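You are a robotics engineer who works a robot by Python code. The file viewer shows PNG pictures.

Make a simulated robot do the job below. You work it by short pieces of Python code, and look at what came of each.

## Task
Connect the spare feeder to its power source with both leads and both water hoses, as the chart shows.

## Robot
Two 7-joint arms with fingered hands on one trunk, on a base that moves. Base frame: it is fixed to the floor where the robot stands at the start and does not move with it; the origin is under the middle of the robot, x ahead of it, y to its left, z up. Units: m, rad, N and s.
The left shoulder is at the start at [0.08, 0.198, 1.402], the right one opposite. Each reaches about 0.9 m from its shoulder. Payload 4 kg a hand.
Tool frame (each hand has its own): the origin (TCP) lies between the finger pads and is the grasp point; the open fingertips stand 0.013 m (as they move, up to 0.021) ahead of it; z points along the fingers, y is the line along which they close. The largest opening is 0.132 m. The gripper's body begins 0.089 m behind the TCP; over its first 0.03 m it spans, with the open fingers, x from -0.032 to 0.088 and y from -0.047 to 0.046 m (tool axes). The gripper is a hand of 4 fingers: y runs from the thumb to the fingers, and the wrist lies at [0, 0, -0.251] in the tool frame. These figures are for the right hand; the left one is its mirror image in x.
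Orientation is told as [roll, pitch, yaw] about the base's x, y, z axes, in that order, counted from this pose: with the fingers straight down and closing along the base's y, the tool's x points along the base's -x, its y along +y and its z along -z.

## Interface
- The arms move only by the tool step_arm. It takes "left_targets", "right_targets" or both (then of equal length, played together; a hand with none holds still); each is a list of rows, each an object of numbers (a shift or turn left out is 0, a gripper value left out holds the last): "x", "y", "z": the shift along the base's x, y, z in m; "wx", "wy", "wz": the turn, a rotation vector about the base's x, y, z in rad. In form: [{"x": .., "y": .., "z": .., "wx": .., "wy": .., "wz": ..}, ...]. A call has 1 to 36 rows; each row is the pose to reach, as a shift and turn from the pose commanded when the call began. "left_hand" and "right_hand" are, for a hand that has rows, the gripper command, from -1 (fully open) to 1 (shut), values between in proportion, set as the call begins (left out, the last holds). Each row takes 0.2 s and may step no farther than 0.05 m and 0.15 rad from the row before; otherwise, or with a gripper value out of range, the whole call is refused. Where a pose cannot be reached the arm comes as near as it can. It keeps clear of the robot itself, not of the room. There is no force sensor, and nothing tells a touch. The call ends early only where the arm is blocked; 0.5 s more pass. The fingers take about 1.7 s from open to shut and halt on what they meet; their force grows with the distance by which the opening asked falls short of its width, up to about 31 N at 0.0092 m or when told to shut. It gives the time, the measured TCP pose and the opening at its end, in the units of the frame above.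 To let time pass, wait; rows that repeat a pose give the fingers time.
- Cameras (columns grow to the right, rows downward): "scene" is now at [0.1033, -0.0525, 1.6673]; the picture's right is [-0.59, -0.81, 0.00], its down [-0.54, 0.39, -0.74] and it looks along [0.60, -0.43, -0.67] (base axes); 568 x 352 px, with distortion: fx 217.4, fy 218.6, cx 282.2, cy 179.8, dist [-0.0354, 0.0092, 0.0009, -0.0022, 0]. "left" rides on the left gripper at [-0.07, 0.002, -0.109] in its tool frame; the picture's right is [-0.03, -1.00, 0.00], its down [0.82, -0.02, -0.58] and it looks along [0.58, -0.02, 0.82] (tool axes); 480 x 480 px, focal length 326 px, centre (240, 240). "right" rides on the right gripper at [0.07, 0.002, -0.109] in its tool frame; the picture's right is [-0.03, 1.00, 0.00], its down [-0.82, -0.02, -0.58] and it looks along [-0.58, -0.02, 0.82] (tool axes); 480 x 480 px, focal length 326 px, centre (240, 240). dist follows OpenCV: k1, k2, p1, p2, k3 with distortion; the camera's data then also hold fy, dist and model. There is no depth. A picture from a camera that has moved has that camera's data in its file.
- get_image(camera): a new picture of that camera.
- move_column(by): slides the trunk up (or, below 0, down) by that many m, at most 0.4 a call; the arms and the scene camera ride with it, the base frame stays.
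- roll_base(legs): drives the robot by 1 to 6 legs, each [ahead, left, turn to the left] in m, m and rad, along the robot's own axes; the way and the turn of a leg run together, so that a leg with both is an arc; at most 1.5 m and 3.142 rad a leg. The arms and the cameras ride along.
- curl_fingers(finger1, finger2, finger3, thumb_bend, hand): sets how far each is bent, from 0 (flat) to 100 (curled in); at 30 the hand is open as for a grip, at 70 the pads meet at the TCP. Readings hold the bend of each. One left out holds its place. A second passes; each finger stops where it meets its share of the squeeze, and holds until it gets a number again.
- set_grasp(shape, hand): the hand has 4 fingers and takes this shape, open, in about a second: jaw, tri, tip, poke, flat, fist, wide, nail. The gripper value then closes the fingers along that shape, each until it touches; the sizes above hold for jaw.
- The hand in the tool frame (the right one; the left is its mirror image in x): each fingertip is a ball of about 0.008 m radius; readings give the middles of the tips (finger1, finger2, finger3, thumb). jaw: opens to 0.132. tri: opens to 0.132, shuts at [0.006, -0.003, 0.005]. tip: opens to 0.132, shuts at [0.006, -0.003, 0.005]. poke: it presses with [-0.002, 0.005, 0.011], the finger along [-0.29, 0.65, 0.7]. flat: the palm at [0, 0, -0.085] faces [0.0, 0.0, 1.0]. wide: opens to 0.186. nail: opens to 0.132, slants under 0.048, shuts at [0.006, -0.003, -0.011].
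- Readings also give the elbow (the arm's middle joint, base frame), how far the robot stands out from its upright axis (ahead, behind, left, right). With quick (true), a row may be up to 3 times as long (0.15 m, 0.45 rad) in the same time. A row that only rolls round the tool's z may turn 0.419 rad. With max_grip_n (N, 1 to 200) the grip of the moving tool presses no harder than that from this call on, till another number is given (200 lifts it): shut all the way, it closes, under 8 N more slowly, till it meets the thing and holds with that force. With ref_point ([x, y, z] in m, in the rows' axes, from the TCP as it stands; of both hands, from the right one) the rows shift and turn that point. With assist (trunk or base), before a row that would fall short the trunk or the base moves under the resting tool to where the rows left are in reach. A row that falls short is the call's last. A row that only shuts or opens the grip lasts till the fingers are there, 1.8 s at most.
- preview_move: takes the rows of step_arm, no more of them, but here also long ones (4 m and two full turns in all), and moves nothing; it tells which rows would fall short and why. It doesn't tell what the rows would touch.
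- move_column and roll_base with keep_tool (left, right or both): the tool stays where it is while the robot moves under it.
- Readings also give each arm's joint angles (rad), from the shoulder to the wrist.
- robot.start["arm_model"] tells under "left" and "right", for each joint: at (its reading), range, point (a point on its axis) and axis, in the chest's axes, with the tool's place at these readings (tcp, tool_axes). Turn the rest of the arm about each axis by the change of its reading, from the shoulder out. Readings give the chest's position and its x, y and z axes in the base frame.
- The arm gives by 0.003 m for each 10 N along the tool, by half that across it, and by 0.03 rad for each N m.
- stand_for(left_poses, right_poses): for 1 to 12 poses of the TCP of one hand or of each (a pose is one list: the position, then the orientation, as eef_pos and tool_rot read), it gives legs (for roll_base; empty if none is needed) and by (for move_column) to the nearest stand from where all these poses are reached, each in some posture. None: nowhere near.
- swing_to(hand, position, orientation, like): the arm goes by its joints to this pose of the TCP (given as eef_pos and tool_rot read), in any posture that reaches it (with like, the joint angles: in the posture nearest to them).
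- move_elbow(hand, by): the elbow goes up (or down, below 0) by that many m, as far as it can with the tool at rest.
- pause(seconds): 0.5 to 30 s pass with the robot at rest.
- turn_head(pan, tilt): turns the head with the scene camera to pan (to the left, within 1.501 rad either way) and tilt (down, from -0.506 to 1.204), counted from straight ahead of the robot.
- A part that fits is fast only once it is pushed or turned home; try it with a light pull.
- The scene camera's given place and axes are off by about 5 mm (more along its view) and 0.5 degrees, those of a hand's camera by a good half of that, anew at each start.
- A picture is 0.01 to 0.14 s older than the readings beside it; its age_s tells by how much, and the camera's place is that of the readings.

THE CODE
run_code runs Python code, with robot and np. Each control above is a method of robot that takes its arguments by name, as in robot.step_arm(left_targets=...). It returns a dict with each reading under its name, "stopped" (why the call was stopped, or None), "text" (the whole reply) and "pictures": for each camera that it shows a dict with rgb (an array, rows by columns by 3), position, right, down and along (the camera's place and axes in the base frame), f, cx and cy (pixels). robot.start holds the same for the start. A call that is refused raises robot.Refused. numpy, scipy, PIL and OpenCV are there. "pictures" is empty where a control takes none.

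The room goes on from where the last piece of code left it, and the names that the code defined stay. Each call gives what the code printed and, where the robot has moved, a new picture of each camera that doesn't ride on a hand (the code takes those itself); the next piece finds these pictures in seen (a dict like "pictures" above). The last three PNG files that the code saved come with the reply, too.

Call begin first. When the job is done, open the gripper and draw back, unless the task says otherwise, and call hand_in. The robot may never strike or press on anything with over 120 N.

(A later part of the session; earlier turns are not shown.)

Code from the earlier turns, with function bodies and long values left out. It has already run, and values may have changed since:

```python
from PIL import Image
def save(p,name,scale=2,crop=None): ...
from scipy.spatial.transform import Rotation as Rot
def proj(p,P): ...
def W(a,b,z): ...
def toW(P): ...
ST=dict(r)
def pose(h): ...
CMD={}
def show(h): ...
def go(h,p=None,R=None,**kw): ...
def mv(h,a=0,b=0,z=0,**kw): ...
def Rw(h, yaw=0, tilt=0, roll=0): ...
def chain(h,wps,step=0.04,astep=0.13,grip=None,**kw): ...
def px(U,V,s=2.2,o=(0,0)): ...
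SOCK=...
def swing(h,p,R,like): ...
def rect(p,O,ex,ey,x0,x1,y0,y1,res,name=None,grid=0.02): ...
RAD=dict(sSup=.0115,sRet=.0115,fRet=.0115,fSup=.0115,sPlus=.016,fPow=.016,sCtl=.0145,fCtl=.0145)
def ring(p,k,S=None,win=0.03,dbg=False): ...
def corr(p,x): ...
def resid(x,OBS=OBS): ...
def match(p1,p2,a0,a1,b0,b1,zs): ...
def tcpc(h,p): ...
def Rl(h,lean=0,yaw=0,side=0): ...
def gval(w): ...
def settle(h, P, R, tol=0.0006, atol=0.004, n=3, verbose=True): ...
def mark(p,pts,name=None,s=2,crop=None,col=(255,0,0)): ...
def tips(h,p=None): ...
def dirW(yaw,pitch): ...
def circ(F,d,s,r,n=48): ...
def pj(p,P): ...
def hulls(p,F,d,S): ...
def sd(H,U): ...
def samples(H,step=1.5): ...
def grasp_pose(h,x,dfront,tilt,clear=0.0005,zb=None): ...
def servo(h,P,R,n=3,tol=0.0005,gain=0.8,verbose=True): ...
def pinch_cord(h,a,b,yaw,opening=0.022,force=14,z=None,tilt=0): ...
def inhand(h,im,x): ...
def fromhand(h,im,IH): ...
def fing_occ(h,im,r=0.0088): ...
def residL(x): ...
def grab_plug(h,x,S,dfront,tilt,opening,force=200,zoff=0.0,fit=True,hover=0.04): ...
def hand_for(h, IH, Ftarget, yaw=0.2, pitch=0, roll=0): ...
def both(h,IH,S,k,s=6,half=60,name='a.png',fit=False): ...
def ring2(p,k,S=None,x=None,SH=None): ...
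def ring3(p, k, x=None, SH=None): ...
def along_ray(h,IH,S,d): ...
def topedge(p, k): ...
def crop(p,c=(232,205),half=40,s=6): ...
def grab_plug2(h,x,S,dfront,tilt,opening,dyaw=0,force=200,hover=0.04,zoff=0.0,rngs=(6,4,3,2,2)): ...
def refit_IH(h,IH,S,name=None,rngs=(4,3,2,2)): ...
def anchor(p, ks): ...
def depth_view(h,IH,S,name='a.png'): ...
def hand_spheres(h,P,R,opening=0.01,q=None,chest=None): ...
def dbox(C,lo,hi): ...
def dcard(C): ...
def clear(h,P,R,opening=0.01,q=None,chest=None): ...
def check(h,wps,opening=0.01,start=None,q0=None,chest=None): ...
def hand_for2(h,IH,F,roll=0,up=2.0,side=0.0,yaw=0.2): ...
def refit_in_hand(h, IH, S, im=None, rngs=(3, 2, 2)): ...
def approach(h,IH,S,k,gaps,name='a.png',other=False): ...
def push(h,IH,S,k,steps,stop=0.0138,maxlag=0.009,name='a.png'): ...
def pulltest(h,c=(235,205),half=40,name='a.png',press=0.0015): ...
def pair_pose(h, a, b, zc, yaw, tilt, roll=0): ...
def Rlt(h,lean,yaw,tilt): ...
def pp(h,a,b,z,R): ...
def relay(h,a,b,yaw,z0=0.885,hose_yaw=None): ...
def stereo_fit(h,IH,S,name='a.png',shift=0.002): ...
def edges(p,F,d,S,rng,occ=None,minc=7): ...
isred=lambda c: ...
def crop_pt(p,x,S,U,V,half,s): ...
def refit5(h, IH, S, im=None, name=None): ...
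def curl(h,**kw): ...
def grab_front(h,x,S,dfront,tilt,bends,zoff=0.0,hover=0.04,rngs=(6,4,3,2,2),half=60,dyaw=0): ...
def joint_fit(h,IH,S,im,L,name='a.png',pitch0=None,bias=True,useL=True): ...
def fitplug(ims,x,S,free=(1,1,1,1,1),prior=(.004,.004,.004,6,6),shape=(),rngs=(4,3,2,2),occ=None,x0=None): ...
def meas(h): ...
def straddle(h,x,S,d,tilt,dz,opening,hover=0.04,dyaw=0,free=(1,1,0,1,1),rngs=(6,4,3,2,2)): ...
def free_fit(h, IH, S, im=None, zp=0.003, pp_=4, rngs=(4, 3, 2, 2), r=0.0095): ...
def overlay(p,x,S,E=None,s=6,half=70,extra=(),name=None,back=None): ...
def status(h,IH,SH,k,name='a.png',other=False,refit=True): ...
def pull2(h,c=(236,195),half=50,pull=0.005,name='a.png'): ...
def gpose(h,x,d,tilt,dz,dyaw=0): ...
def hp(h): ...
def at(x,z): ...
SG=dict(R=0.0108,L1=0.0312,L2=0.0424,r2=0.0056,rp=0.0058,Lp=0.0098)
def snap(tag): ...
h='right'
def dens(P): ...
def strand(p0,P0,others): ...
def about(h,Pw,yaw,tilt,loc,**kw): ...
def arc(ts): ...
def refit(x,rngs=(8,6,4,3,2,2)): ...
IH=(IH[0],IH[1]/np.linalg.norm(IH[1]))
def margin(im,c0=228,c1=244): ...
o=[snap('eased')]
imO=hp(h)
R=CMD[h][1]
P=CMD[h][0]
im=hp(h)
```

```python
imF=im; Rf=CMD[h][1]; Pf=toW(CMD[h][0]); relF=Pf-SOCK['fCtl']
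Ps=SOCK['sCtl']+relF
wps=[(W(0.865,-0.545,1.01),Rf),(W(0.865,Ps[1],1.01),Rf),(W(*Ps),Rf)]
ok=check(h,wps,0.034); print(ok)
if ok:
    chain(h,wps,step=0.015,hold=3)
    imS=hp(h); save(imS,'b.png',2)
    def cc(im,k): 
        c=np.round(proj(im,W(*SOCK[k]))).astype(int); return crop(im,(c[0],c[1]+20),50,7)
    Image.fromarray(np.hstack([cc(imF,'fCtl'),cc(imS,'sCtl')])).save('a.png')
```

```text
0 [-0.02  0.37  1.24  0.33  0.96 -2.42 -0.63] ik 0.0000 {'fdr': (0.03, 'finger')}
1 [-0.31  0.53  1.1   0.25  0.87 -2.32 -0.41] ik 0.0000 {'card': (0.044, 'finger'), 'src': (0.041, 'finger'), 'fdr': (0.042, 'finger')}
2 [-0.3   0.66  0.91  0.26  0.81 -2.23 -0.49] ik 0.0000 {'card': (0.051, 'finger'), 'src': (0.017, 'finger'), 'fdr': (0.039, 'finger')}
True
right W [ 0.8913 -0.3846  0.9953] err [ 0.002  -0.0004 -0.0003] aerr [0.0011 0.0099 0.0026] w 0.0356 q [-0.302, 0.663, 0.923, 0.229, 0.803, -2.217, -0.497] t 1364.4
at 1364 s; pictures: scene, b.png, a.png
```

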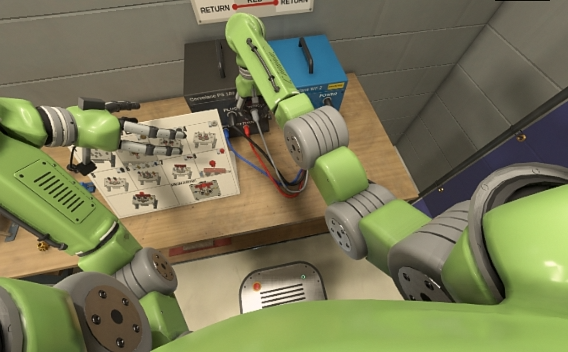

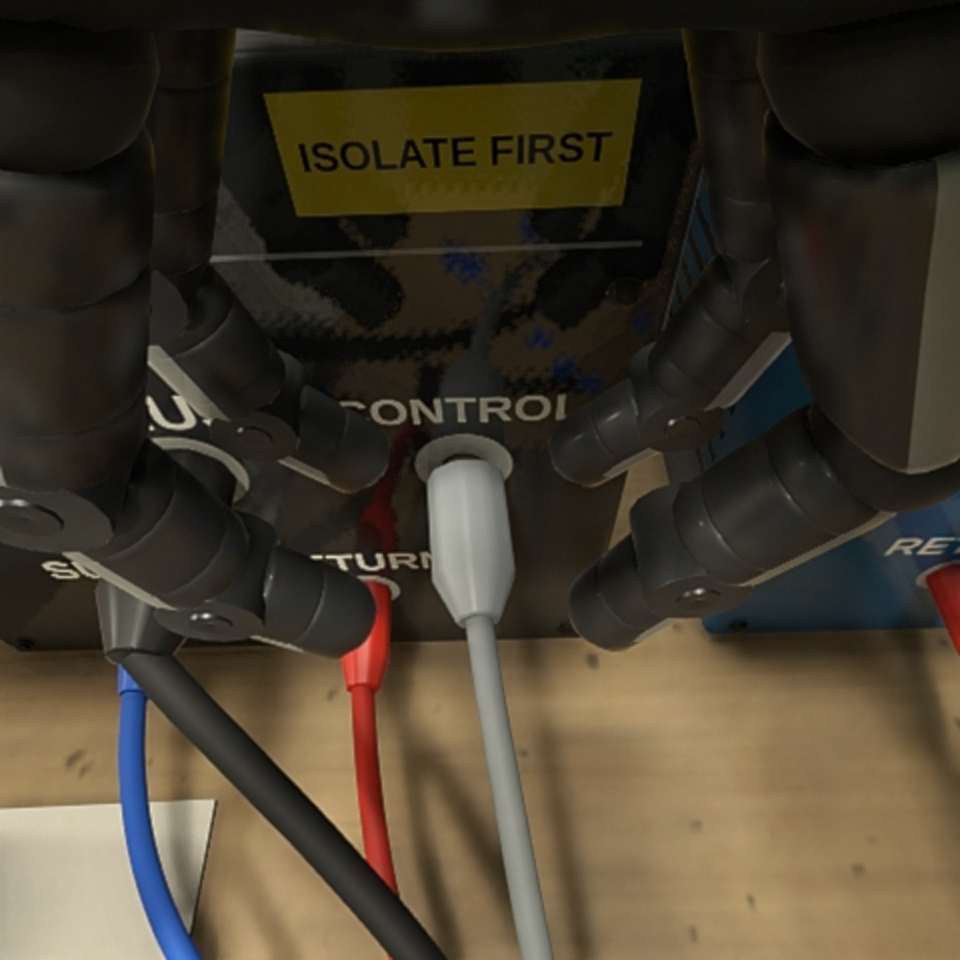

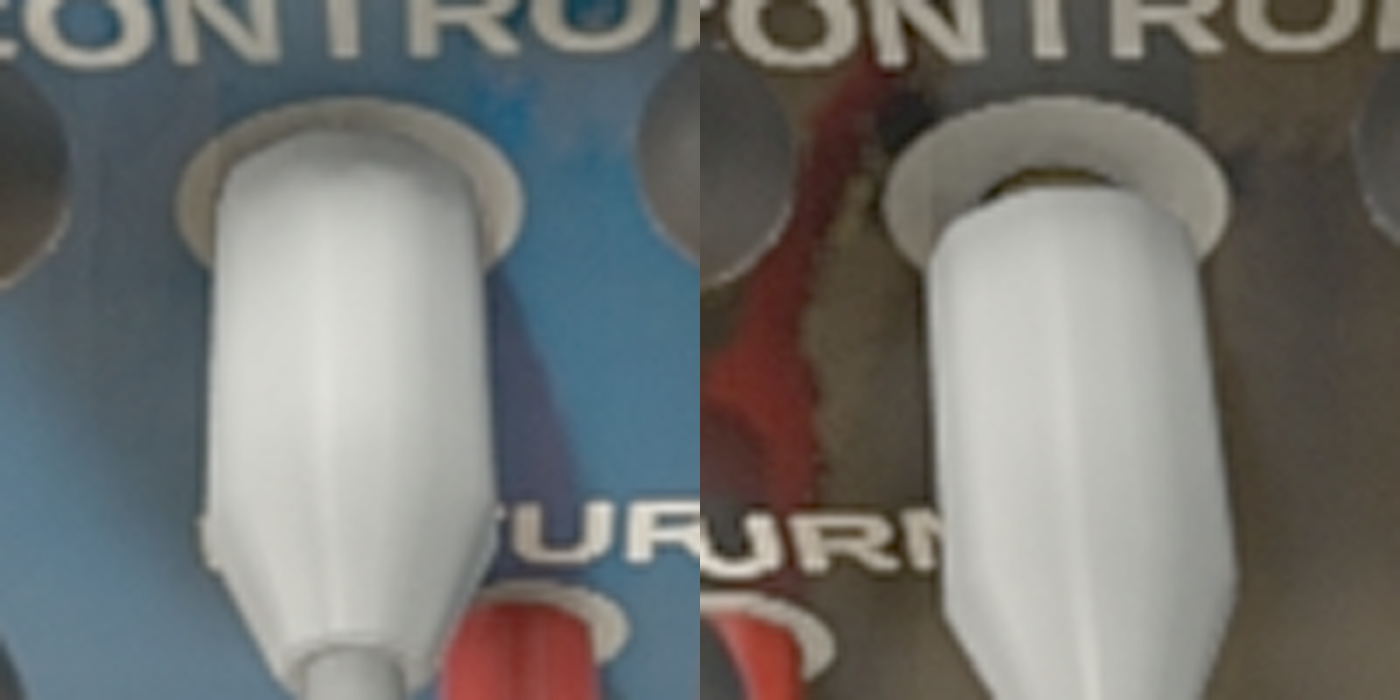

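```python
k='sCtl'; Sk=SOCK[k]; FREE=[]
def fit_in_socket(im,k,x):
    im=dict(im); im['pin']=False
    q=dict(im); q['own']=True
    q,info=ring3(q,k,lambda q_:x,SG); print('ring',info,'camshift',np.round(toW(q['position']-im['position'])*1000,1))
    if 'lin' in im: q['lin']=im['lin']
    q['pin']=False
    x0=x.copy(); x0[1:3]=SOCK[k][1:3]
    x,_,e,E=fitplug([q],x,SG,free=(1,1,1,1,1),prior=(.004,.0006,.0004,6,6),rngs=(6,4,3,2,2),occ=[fing_occ(h,q)],x0=x0)
    I=inhand(h,q,x); print('face-sock',np.round((x[:3]-SOCK[k])*1000,1),np.round(x[3:],1),round(e,2),'inhand',np.round(I[0]*1000,1),np.round(np.degrees(I[1][1:]),1))
    return x,I,overlay(q,x,SG,E[0],half=70,s=5,extra=tips(h,q))
xF,IF,oF=fit_in_socket(imF,'fCtl',np.r_[SOCK['fCtl'],0,1.0])
xS,IS,oS=fit_in_socket(imS,'sCtl',np.r_[SOCK['sCtl']+[-0.006,0,0],3,5.0])
Image.fromarray(np.hstack([oF,oS])).save('a.png')
```

```text
ring None camshift [0. 0. 0.]
face-sock [ 1.2  0.3 -1.5] [ 0.8 -0.8] 0.26 inhand [-45.1   2.   44.7] [-0.3  2.6]
ring (array([ 0. , -0.2,  0.5]), 13.96, 57) camshift [-1.7  0.1  1.6]
face-sock [-5.1 -0.4 -0.8] [ 4.1 -0.7] 0.15 inhand [-39.9   2.7  45.7] [3.2 2.5]
at 1364 s; pictures: a.png
```

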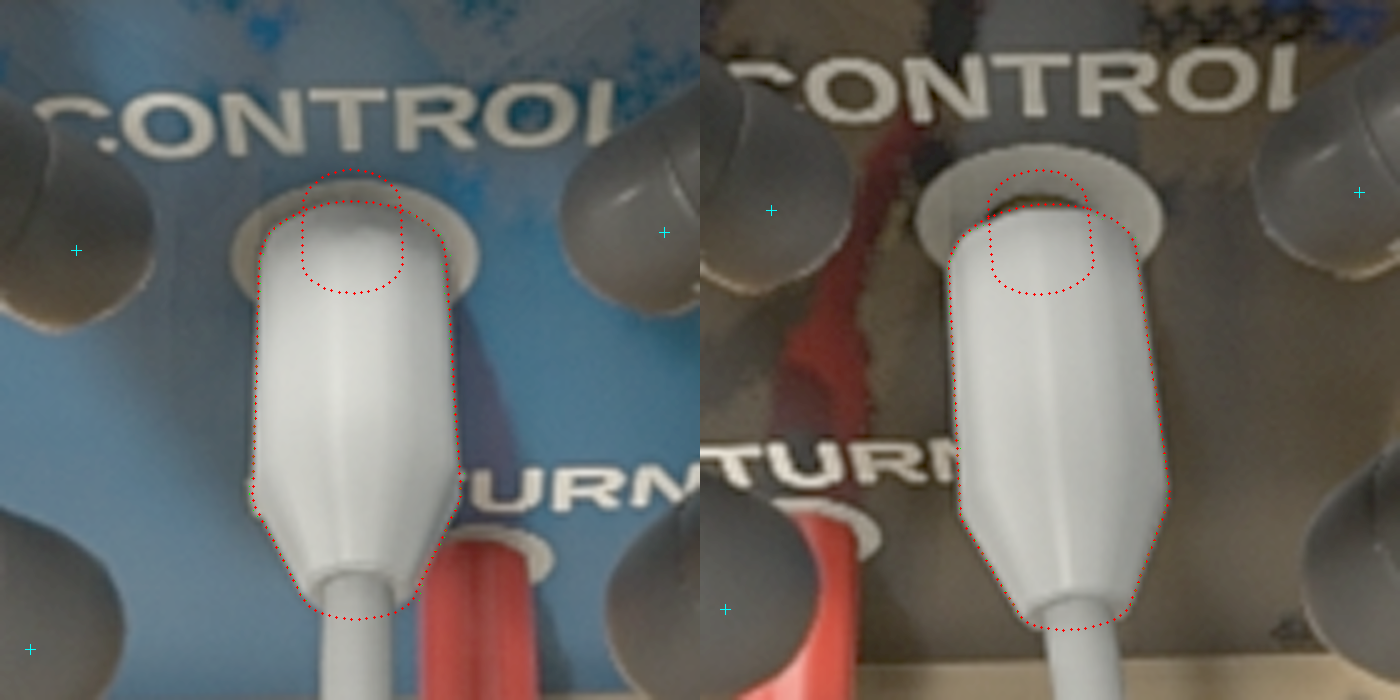

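```python
T=hand_for2(h,IH,np.r_[Sk+[-0.0058,-0.0008,-0.0005]],roll=1.5,up=3.2)
print(toW(T[0]),check(h,[T],0.034))
chain(h,[(T[0]+W(-0.004,0,0.018),T[1])],step=0.006,hold=2)
x=np.r_[Sk+[-0.0055,-0.0004,-0.0005],4,2.0]
x,I,o1=fit_in_socket(hp(h),k,x)
chain(h,[(T[0]+W(-0.002,0,0.001),T[1])],step=0.004,hold=3)
x,I,o2=fit_in_socket(hp(h),k,x)
Image.fromarray(np.hstack([o1,o2])).save('a.png')
```

```text
0 [-0.3   0.64  0.82  0.29  0.72 -2.09 -0.57] ik 0.0000 {'src': (0.01, 'palm'), 'fdr': (0.036, 'finger')}
[ 0.8949 -0.3837  0.9527] True
right W [ 0.8928 -0.3846  0.9685] err [ 0.0019 -0.0009 -0.0022] aerr [-0.0018  0.0141  0.0048] w 0.0356 q [-0.302, 0.644, 0.869, 0.264, 0.757, -2.15, -0.541] t 1365.8
ring (array([-0. ,  0.4,  1.5]), 13.95, 56) camshift [-1.7 -0.5  0.3]
face-sock [-5.1 -0.4 -0.8] [4.3 0.2] 0.12 inhand [-38.    4.   20.5] [3.2 2. ]
right W [ 0.8953 -0.3842  0.9535] err [ 0.0024 -0.0005 -0.0002] aerr [-0.0018  0.0141  0.0048] w 0.0356 q [-0.304, 0.648, 0.822, 0.278, 0.73, -2.101, -0.567] t 1367.5
ring (array([0. , 2.2, 0.3]), 13.96, 54) camshift [-1.7 -2.3  1.3]
face-sock [-5.2 -0.4 -0.7] [4.3 0.9] 0.18 inhand [-37.3   2.8   4.2] [3.2 1.4]
at 1368 s; pictures: scene, a.png
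```

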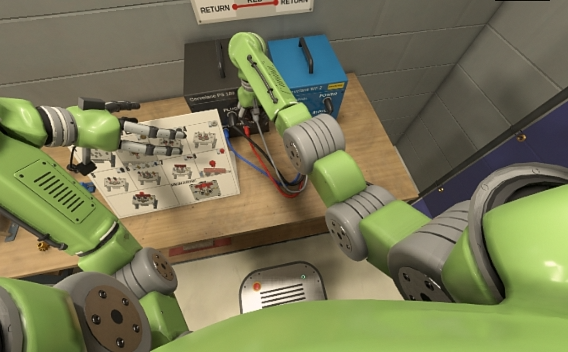

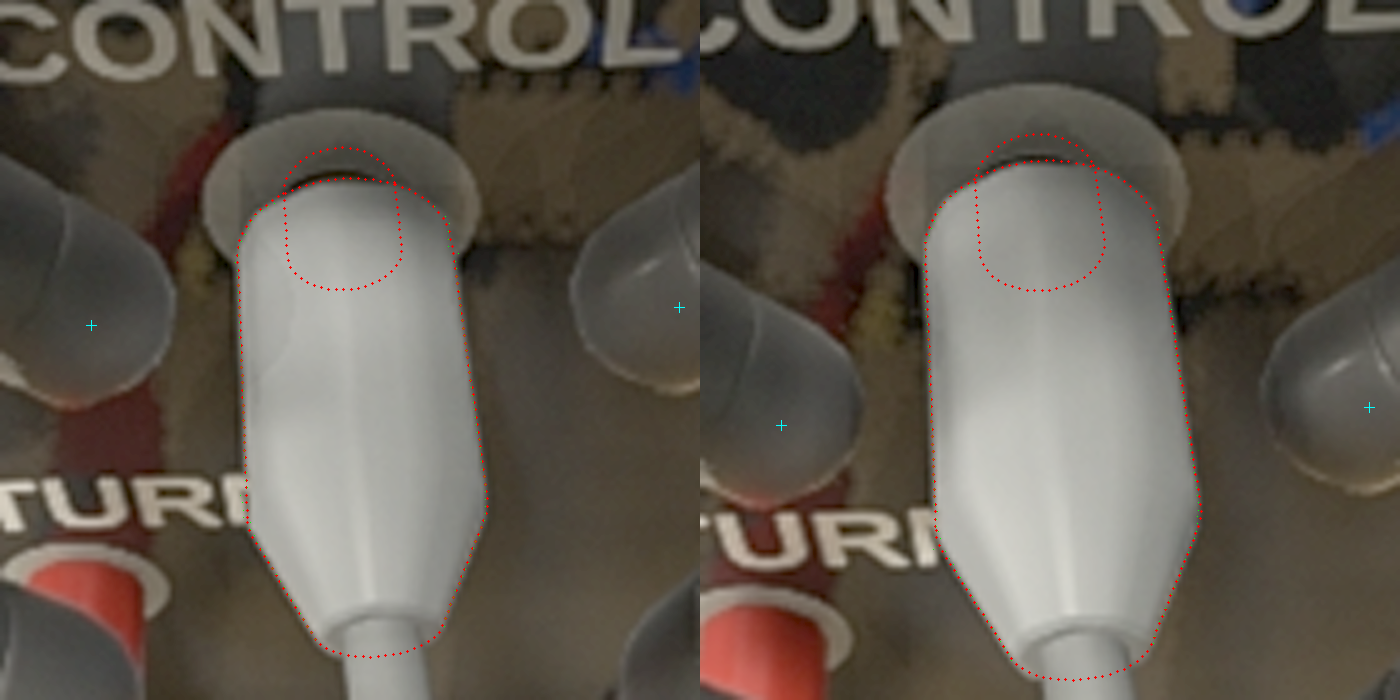

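```python
mv(h,0.001,0.0012,-0.001,hold=3,quiet=True)
x,I,o1=fit_in_socket(hp(h),k,x)
go(h,grip=1,hold=3,max_grip_n=7,quiet=True); print(ST[h+'_fingertips'])
go(h,grip=1,hold=3,max_grip_n=200,quiet=True); print(ST[h+'_fingertips'])
x,I,o2=fit_in_socket(hp(h),k,x); show(h)
Image.fromarray(np.hstack([o1,o2])).save('a.png'); save(hp(h),'b.png',2)
```

```text
ring (array([0. , 1.4, 0.7]), 13.94, 55) camshift [-1.7 -1.5  0.9]
face-sock [-5.2 -0.4 -0.7] [4.2 0.6] 0.21 inhand [-36.5   0.8   3.2] [3.2 1.5]
[[0.0181, 0.0096, 0.0062], [-0.0178, 0.0172, 0.0054], [-0.018, -0.0163, 0.0054], [0.018, -0.0094, 0.0067]]
[[0.0179, 0.0095, 0.0066], [-0.0181, 0.0157, 0.0043], [-0.0186, -0.015, 0.0045], [0.0182, -0.0087, 0.007]]
ring (array([0. , 1.5, 1.4]), 13.95, 55) camshift [-1.7 -1.6  0.2]
face-sock [-4.8  0.3 -1.4] [0.1 5.3] 0.15 inhand [-36.8   1.2   2.9] [-0.9 -3.3]
right W [ 0.8957 -0.382   0.9511] err [ 0.0017  0.0006 -0.0016] aerr [-0.0029  0.0171  0.0057] w 0.0045 q [-0.305, 0.658, 0.808, 0.274, 0.728, -2.096, -0.569] t 1371.7
at 1372 s; pictures: scene, a.png, b.png
```

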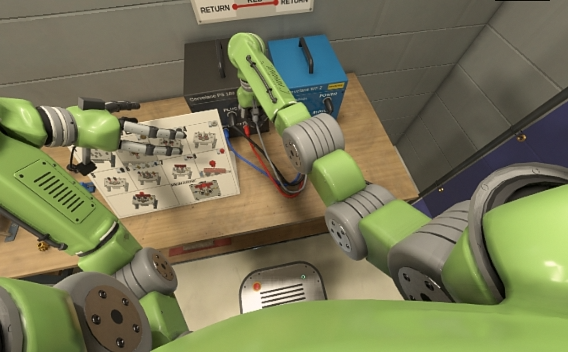

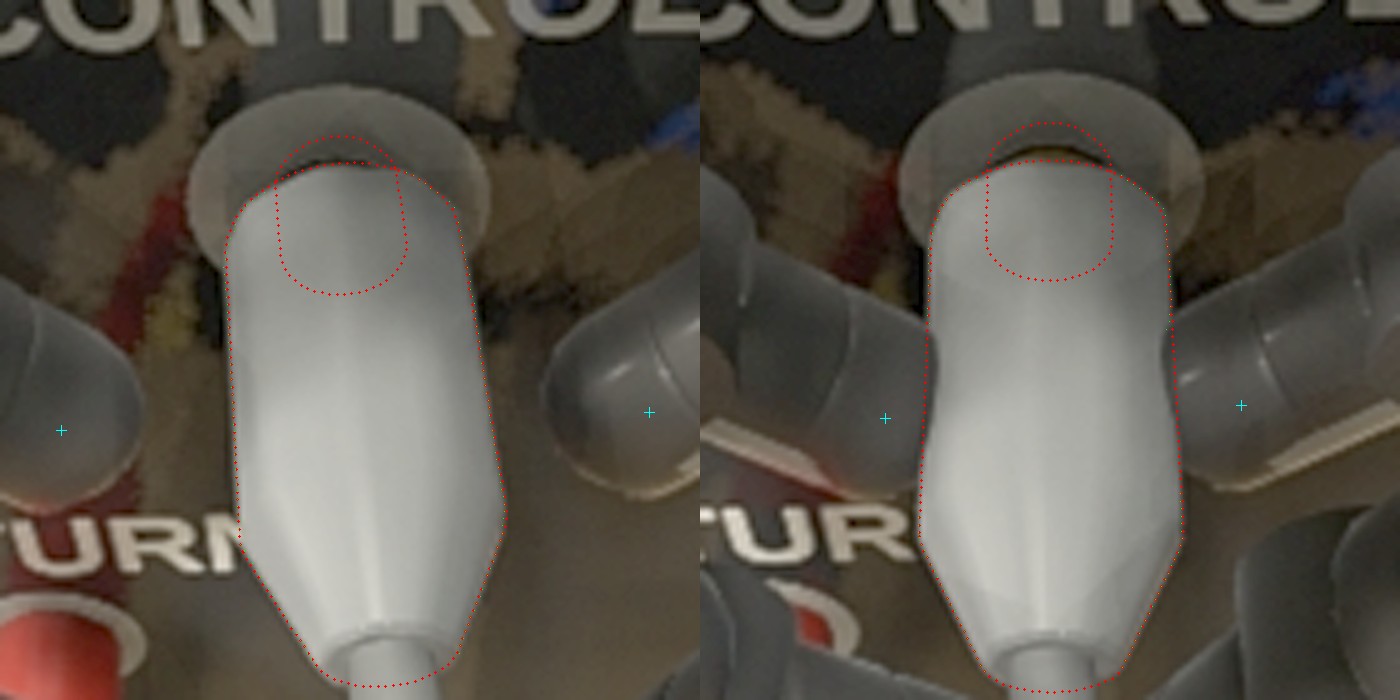

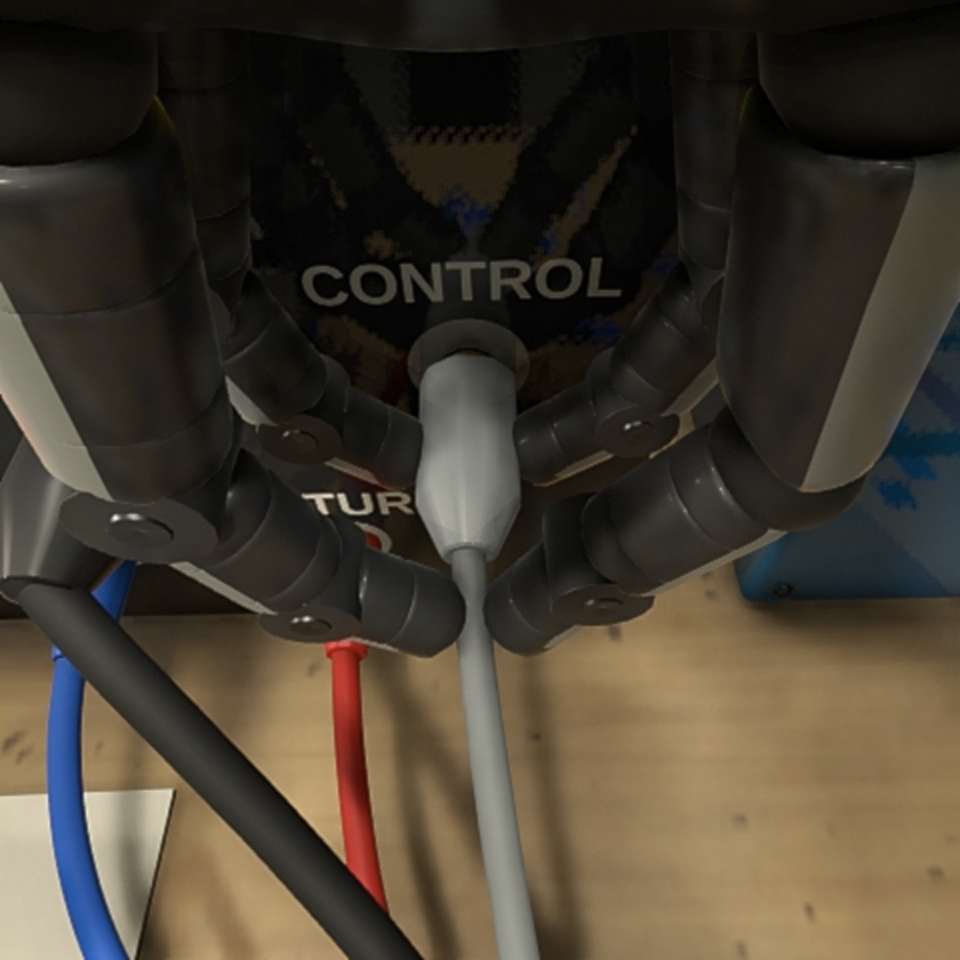

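```python
mv(h,0,0,0.0015,hold=3,quiet=True)
x,I,o1=fit_in_socket(hp(h),k,x)
def snap2(tag):
    im,p=meas(h); print(tag,'A %.4f lag %.1f'%(toW(p)[0],toW(CMD[h][0]-p)[0]*1000),'Bz',np.round(toW(CMD[h][0]-p)[1:]*1000,1),'aerr',np.round(toW(Rot.from_matrix(pose(h)[1]@CMD[h][1].T).as_rotvec())*1000,1)); return crop(im,(234,190),40,6),toW(CMD[h][0]-p)[0]
o=[snap2('0')[0]]
for i in range(5):
    mv(h,a=0.002,step=0.001,hold=3,quiet=True); c,lag=snap2(str(2*i+2)); o.append(c)
    if lag>0.0055: break
while len(o)%3: o.append(o[0]*0)
Image.fromarray(np.vstack([np.hstack(o[i:i+3]) for i in range(0,len(o),3)])).save('a.png')
```

```text
ring (array([0. , 1.5, 1.3]), 13.9, 56) camshift [-2.  -1.6  0.6]
face-sock [-5.1  0.2 -1.1] [0.3 5.1] 0.13 inhand [-36.9   1.4   3.1] [-0.7 -3.1]
0 A 0.8958 lag -1.9 Bz [-0.7  2.9] aerr [-2.9 17.1  5.7]
2 A 0.8955 lag 0.5 Bz [-0.3  3.6] aerr [-2.9 18.1  8.7]
4 A 0.8957 lag 2.2 Bz [-0.3  3.8] aerr [-5.9 20.   8.6]
6 A 0.8971 lag 2.9 Bz [0.  3.6] aerr [-6.  20.  12.6]
8 A 0.8975 lag 4.4 Bz [-0.6  3.8] aerr [-8.  20.  12.5]
10 A 0.9000 lag 3.9 Bz [-1.   3.7] aerr [-7.  21.   9.6]
at 1379 s; pictures: scene, a.png
```

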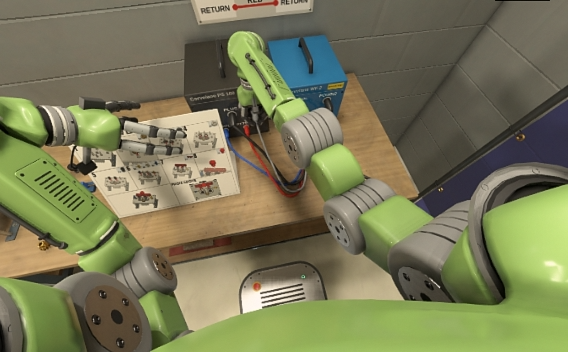

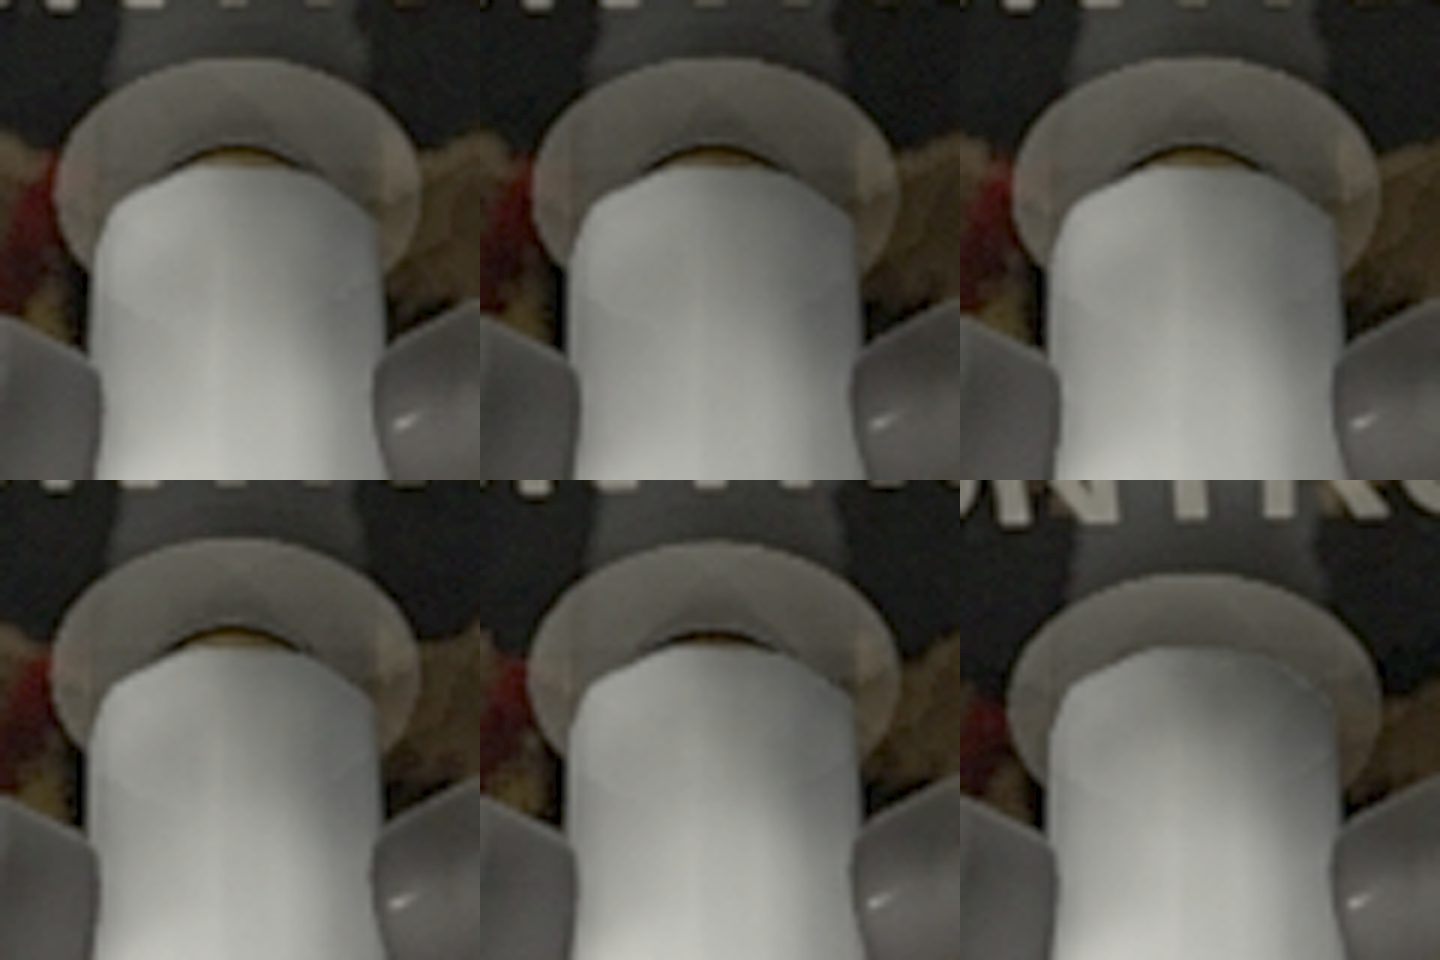

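```python
mv(h,a=-0.0045,z=-0.001,step=0.001,hold=2,quiet=True); o=[snap2('eased')[0]]
go(h,grip=gval(0.03),hold=5,quiet=True); o.append(snap2('open')[0])
x=np.r_[Sk+[-0.002,0,-0.0005],0,2.0]
x,I,o1=fit_in_socket(hp(h),k,x)
Image.fromarray(np.hstack(o)).save('a.png'); Image.fromarray(o1).save('b.png')
```

```text
eased A 0.8997 lag -0.2 Bz [-0.2  2.9] aerr [-3.9 19.   9.7]
open A 0.9014 lag -1.9 Bz [0.7 1.6] aerr [-2.8 13.1  3.7]
ring (array([-0. ,  1.6,  0.2]), 13.93, 52) camshift [-1.7 -1.7  1.6]
face-sock [-1.2  0.  -0.7] [2.  2.3] 0.12 inhand [-34.8   3.1   3.7] [ 1.1 -0.1]
at 1383 s; pictures: scene, a.png, b.png
```

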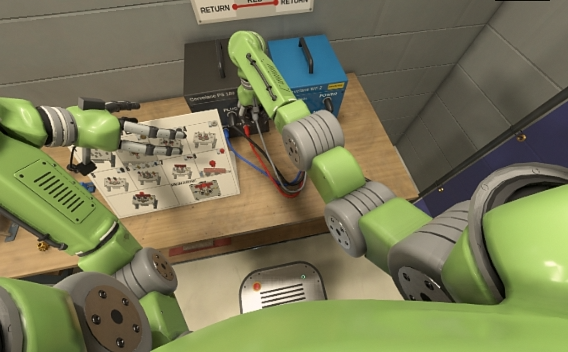

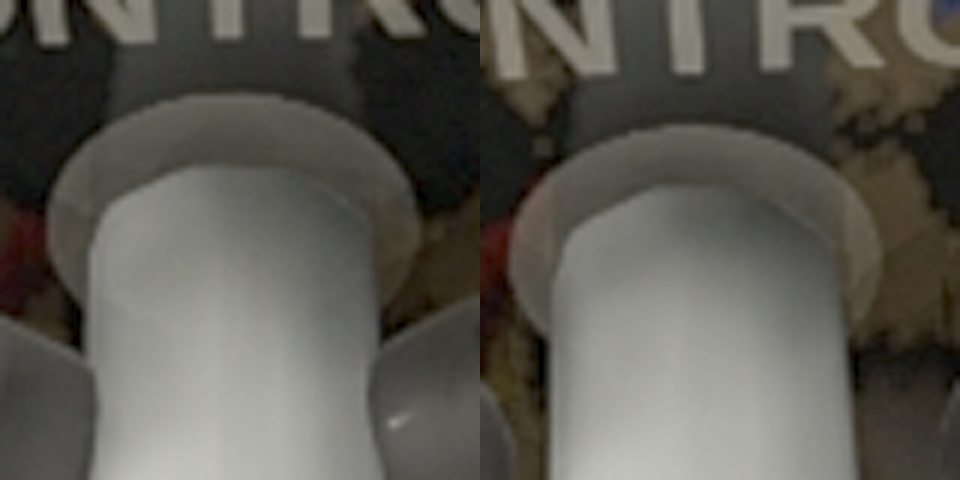

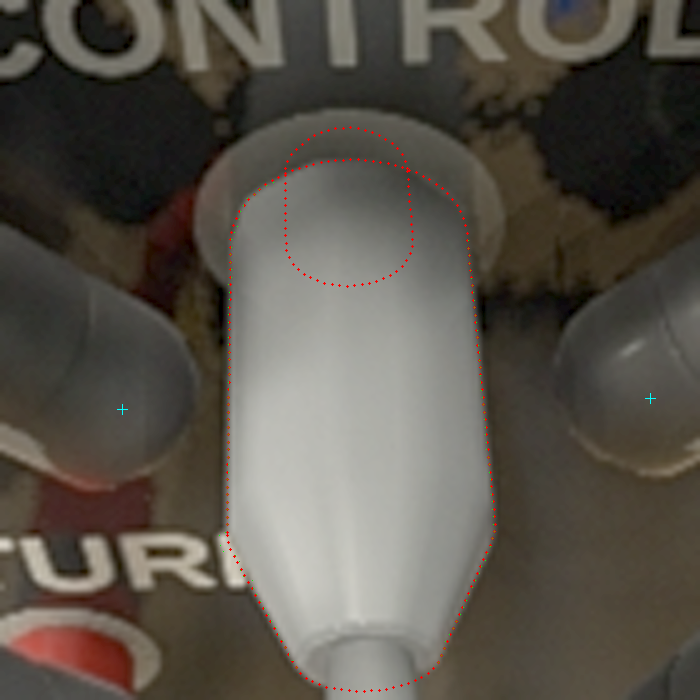

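```python
mv(h,-0.003,0.001,0.0,hold=3,quiet=True)
x,I,o1=fit_in_socket(hp(h),k,x)
go(h,grip=gval(0.011),hold=6,max_grip_n=200,quiet=True); print(ST[h+'_fingertips'])
o=[snap2('0')[0]]
for i in range(5):
    mv(h,a=0.002,step=0.001,hold=3,quiet=True); c,lag=snap2(str(2*i+2)); o.append(c)
    if lag>0.0055: break
while len(o)%3: o.append(o[0]*0)
Image.fromarray(np.vstack([np.hstack(o[i:i+3]) for i in range(0,len(o),3)])).save('a.png'); print(ST[h+'_fingertips'])
```

```text
ring (array([-0. ,  2.9, -0.9]), 14.0, 35) camshift [-1.3 -3.   2.1]
face-sock [-1.2  0.1 -1. ] [2.1 1.2] 0.15 inhand [-37.4   0.9   3.7] [1.1 1. ]
[[0.0184, 0.0098, 0.0026], [-0.0179, 0.0162, 0.0049], [-0.0178, -0.0162, 0.0041], [0.0192, -0.0106, 0.0041]]
0 A 0.8980 lag -1.6 Bz [-1.   2.4] aerr [-2.8 13.1  3.7]
2 A 0.8991 lag -0.6 Bz [0.  0.6] aerr [-2.8 13.1  5.7]
4 A 0.9024 lag -1.9 Bz [-0.2  2.4] aerr [-2.8 13.1  5.7]
6 A 0.9033 lag -0.9 Bz [0.4 1.7] aerr [-3.8 14.1  5.7]
8 A 0.9037 lag 0.7 Bz [0.3 2.2] aerr [-1.8 17.1  4.8]
10 A 0.9040 lag 2.4 Bz [-1.  2.] aerr [-2.9 17.1  6.7]
[[0.0184, 0.0129, 0.0051], [-0.0181, 0.016, 0.0057], [-0.0178, -0.0158, 0.0056], [0.0186, -0.014, 0.0054]]
at 1395 s; pictures: scene, a.png
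```

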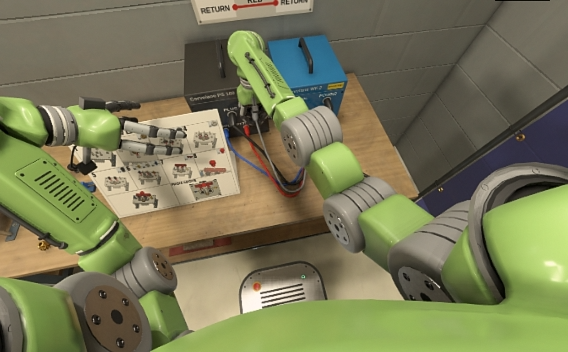

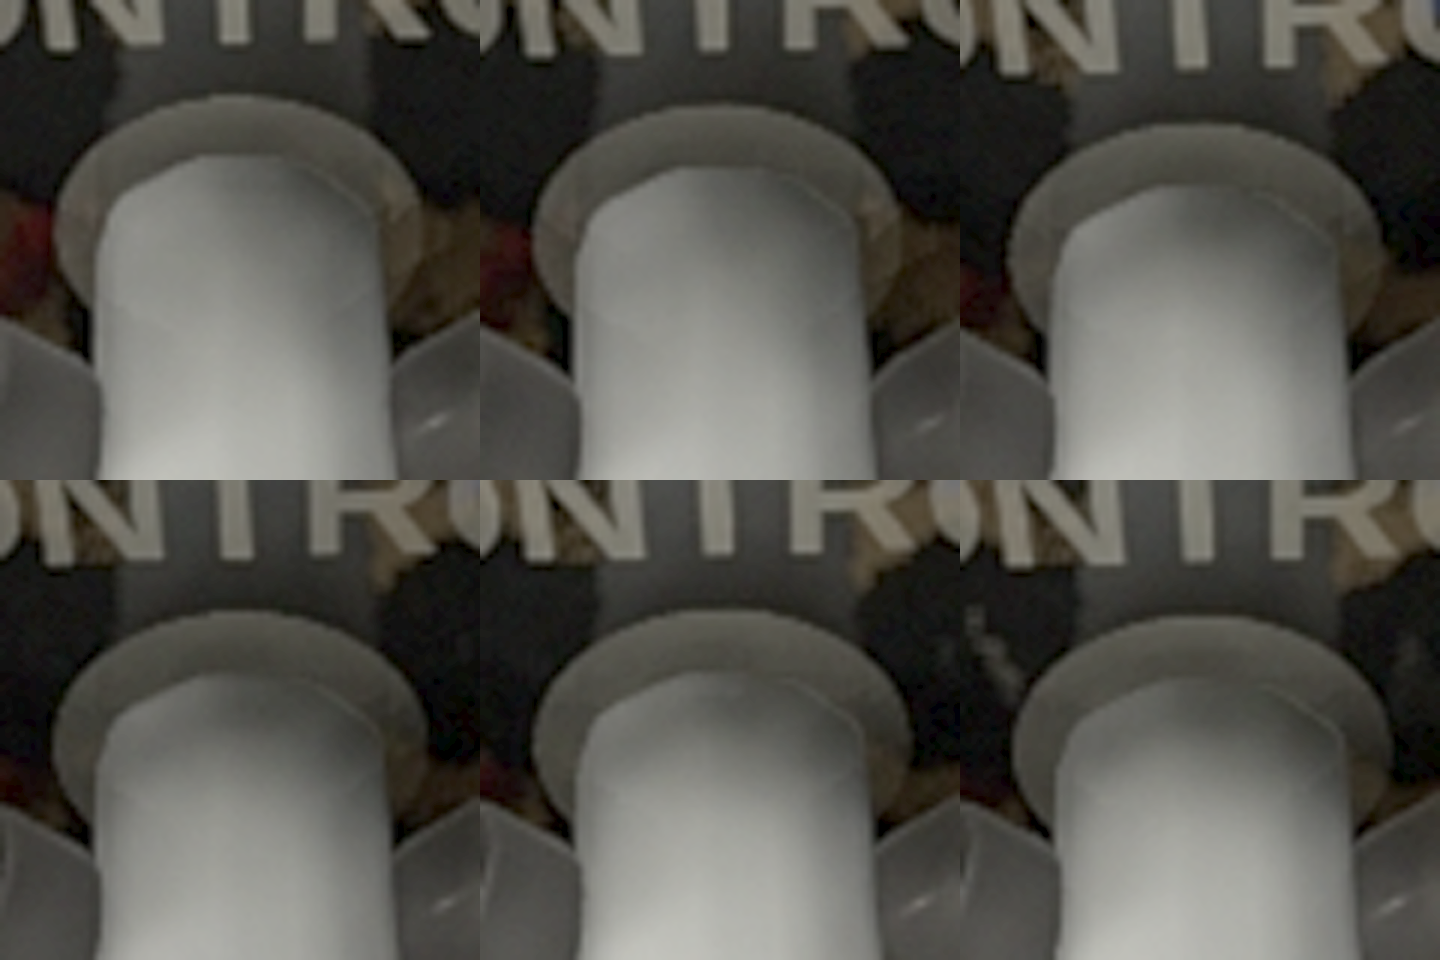

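```python
mv(h,a=-0.004,step=0.001,hold=1,quiet=True)
go(h,grip=gval(0.032),hold=5,quiet=True)
x,I,o1=fit_in_socket(hp(h),k,x)
# new pose: front pair 19 mm behind the face, on the axis, tilt 8
Rn=Rw(h,0.5,8.0,1.5)
bias=toW(CMD[h][0]-meas(h)[1]); print('bias',bias)
locP=np.array([-0.018,0.001,0.0048])
def pair_err(im,x):
    q=dict(im); q['own']=True; q,info=ring3(q,k,lambda q_:x,SG); p,R=tcpc(h,q)
    want=W(*x[:3])-dirW(x[3],x[4])*0.019+[0,0,-0.0004]
    return toW(want-(p+R@locP))
cur=CMD[h][0]+CMD[h][1]@locP; e_=pair_err(hp(h),x); print(e_)
Tn=(cur+W(*e_)-Rn@locP,Rn); print(check(h,[Tn],0.03))
chain(h,[Tn],step=0.003,astep=0.04,hold=3)
for it in range(3):
    im=hp(h); x,I,o2=fit_in_socket(im,k,x); e_=pair_err(im,x); print('err',np.round(e_*1000,1))
    if abs(e_[1:]).max()<0.0007 and abs(e_[0])<0.0012: break
    mv(h,*(e_*0.8),hold=3,quiet=True)
Image.fromarray(np.hstack([o1,o2])).save('a.png')
```

```text
ring (array([-0. ,  1.6,  0.2]), 13.98, 43) camshift [-1.4 -1.6  1.3]
face-sock [-1.5  0.1 -0. ] [ 1.9 -1.6] 0.12 inhand [-30.8   1.2   3.6] [0.8 4.1]
bias [-0.0031 -0.0006  0.0006]
[-0.0076 -0.0019  0.0032]
0 [-0.31  0.5   0.92  0.4   0.68 -2.06 -0.58] ik 0.0000 {'src': (0.013, 'finger'), 'fdr': (0.04, 'finger')}
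True
right W [ 0.8973 -0.3831  0.9528] err [ 0.0027  0.0002 -0.002 ] aerr [0.0005 0.0096 0.005 ] w 0.0314 q [-0.312, 0.508, 0.923, 0.375, 0.682, -2.058, -0.579] t 1399.9
ring None camshift [0. 0. 0.]
face-sock [ 0.5  0.6 -1.8] [1.5 1. ] 0.14 inhand [-38.9   3.3   7.9] [0.8 6.4]
err [ 2.1  2.  -1.1]
ring None camshift [0. 0. 0.]
face-sock [ 1.7  0.3 -0.7] [1.4 0.9] 0.08 inhand [-37.8   1.6   7. ] [0.7 6.5]
err [ 0.9  0.3 -0.3]
at 1401 s; pictures: scene, a.png
```

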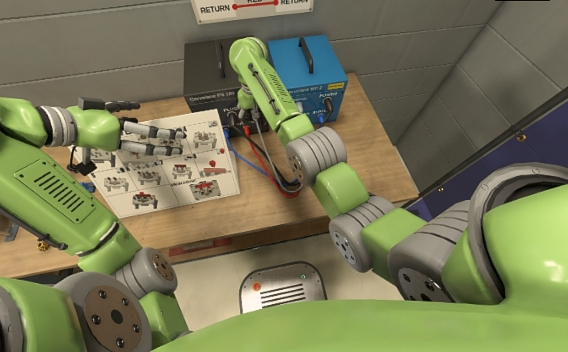

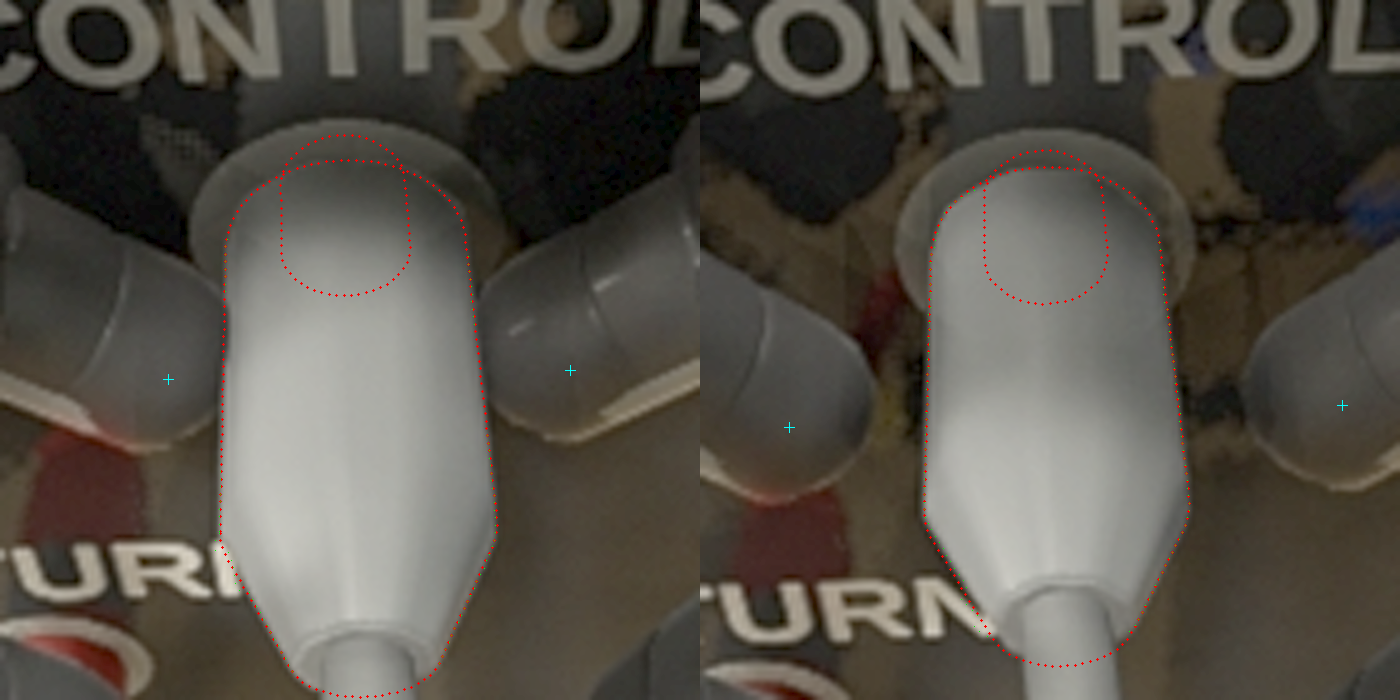

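```python
mv(h,z=-0.0006,hold=1,quiet=True)
go(h,grip=1,hold=6,max_grip_n=200,quiet=True); print(ST[h+'_fingertips'])
x,I,o1=fit_in_socket(hp(h),k,x)
o=[snap2('0')[0]]
for i in range(5):
    mv(h,a=0.002,step=0.001,hold=3,quiet=True); c,lag=snap2(str(2*i+2)); o.append(c)
    if lag>0.0055: break
while len(o)%3: o.append(o[0]*0)
Image.fromarray(np.vstack([np.hstack(o[i:i+3]) for i in range(0,len(o),3)])).save('a.png'); print(ST[h+'_fingertips'])
```

```text
[[0.0182, 0.0099, 0.0058], [-0.0185, 0.0165, 0.0055], [-0.0171, -0.0138, 0.0037], [0.0186, -0.0087, 0.0064]]
ring None camshift [0. 0. 0.]
face-sock [ 1.5  0.1 -1.4] [0.2 3.2] 0.18 inhand [-38.3   1.8   6. ] [-0.4  4.1]
0 A 0.8984 lag -2.2 Bz [0.9 2.6] aerr [ 3.4 12.6  6.4]
2 A 0.8987 lag -0.5 Bz [0.8 2.6] aerr [ 3.4 12.6  6.4]
4 A 0.8982 lag 2.0 Bz [0.1 3.1] aerr [ 1.4 13.6  6.2]
6 A 0.8975 lag 4.7 Bz [0.6 2.5] aerr [ 1.4 13.6  8.2]
8 A 0.8994 lag 4.8 Bz [1.  2.7] aerr [ 1.4 18.6  8.2]
10 A 0.8995 lag 6.7 Bz [1.  2.8] aerr [ 1.4 18.6  8.2]
[[0.0182, 0.0099, 0.0058], [-0.0185, 0.0165, 0.0055], [-0.0171, -0.0138, 0.0037], [0.0192, -0.0075, 0.0058]]
at 1410 s; pictures: scene, a.png
```

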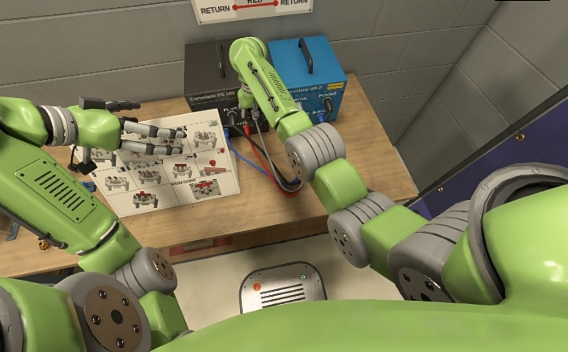

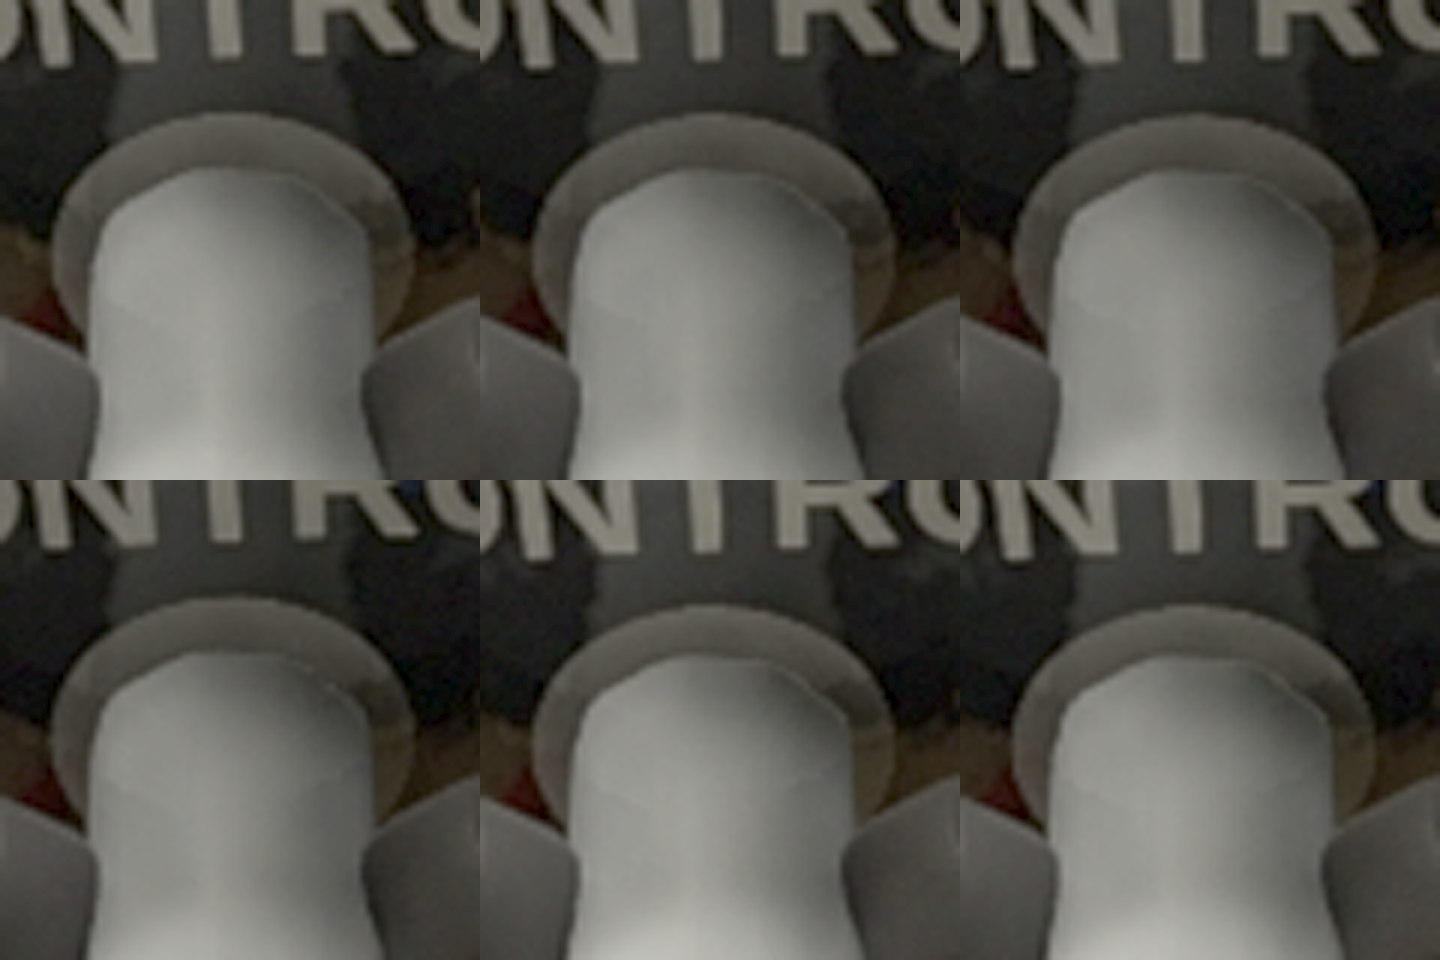

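```python
o=[]
mv(h,a=-0.002,hold=2,quiet=True); o.append(snap2('-2')[0])
for i in range(3):
    mv(h,z=0.0012,hold=3,quiet=True); o.append(snap2('up%d'%i)[0])
    x,I,o1=fit_in_socket(hp(h),k,x)
mv(h,a=0.002,step=0.001,hold=3,quiet=True); o.append(snap2('+2')[0]); x,I,o1=fit_in_socket(hp(h),k,x)
while len(o)%3: o.append(o[0]*0)
Image.fromarray(np.vstack([np.hstack(o[i:i+3]) for i in range(0,len(o),3)])).save('a.png'); print(ST[h+'_fingertips'])
```

```text
-2 A 0.8994 lag 4.8 Bz [1.1 2.8] aerr [ 1.4 16.6  8.2]
up0 A 0.8993 lag 4.9 Bz [1.  3.8] aerr [ 1.4 18.6  6.2]
ring None camshift [0. 0. 0.]
face-sock [ 1.7  0.9 -2.4] [0.1 2.3] 0.21 inhand [-37.7   1.7   6.3] [-0.7  4.7]
up1 A 0.8993 lag 4.9 Bz [0.5 3.9] aerr [-0.6 20.6  7.9]
ring (array([0. , 1.7, 0.8]), 13.93, 56) camshift [-1.9 -1.8  0.9]
face-sock [-0.1  0.1 -0.2] [0.1 2.2] 0.2 inhand [-37.9   1.7   6.7] [-0.7  4.5]
up2 A 0.8996 lag 4.6 Bz [0.5 3.6] aerr [-0.6 20.6  9.9]
ring None camshift [0. 0. 0.]
face-sock [ 1.5  1.8 -0.8] [0.  1.6] 0.2 inhand [-37.6   1.7   6.6] [-0.8  5.2]
+2 A 0.9000 lag 6.2 Bz [0.4 3.8] aerr [-0.6 23.6  7.9]
ring None camshift [0. 0. 0.]
face-sock [ 1.9  1.6 -2.2] [-0.1  1. ] 0.2 inhand [-37.5   1.6   6.8] [-0.9  5.6]
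[[0.0182, 0.0099, 0.0058], [-0.0185, 0.0165, 0.0055], [-0.0171, -0.0138, 0.0037], [0.0192, -0.0075, 0.0058]]
at 1415 s; pictures: scene, a.png
```

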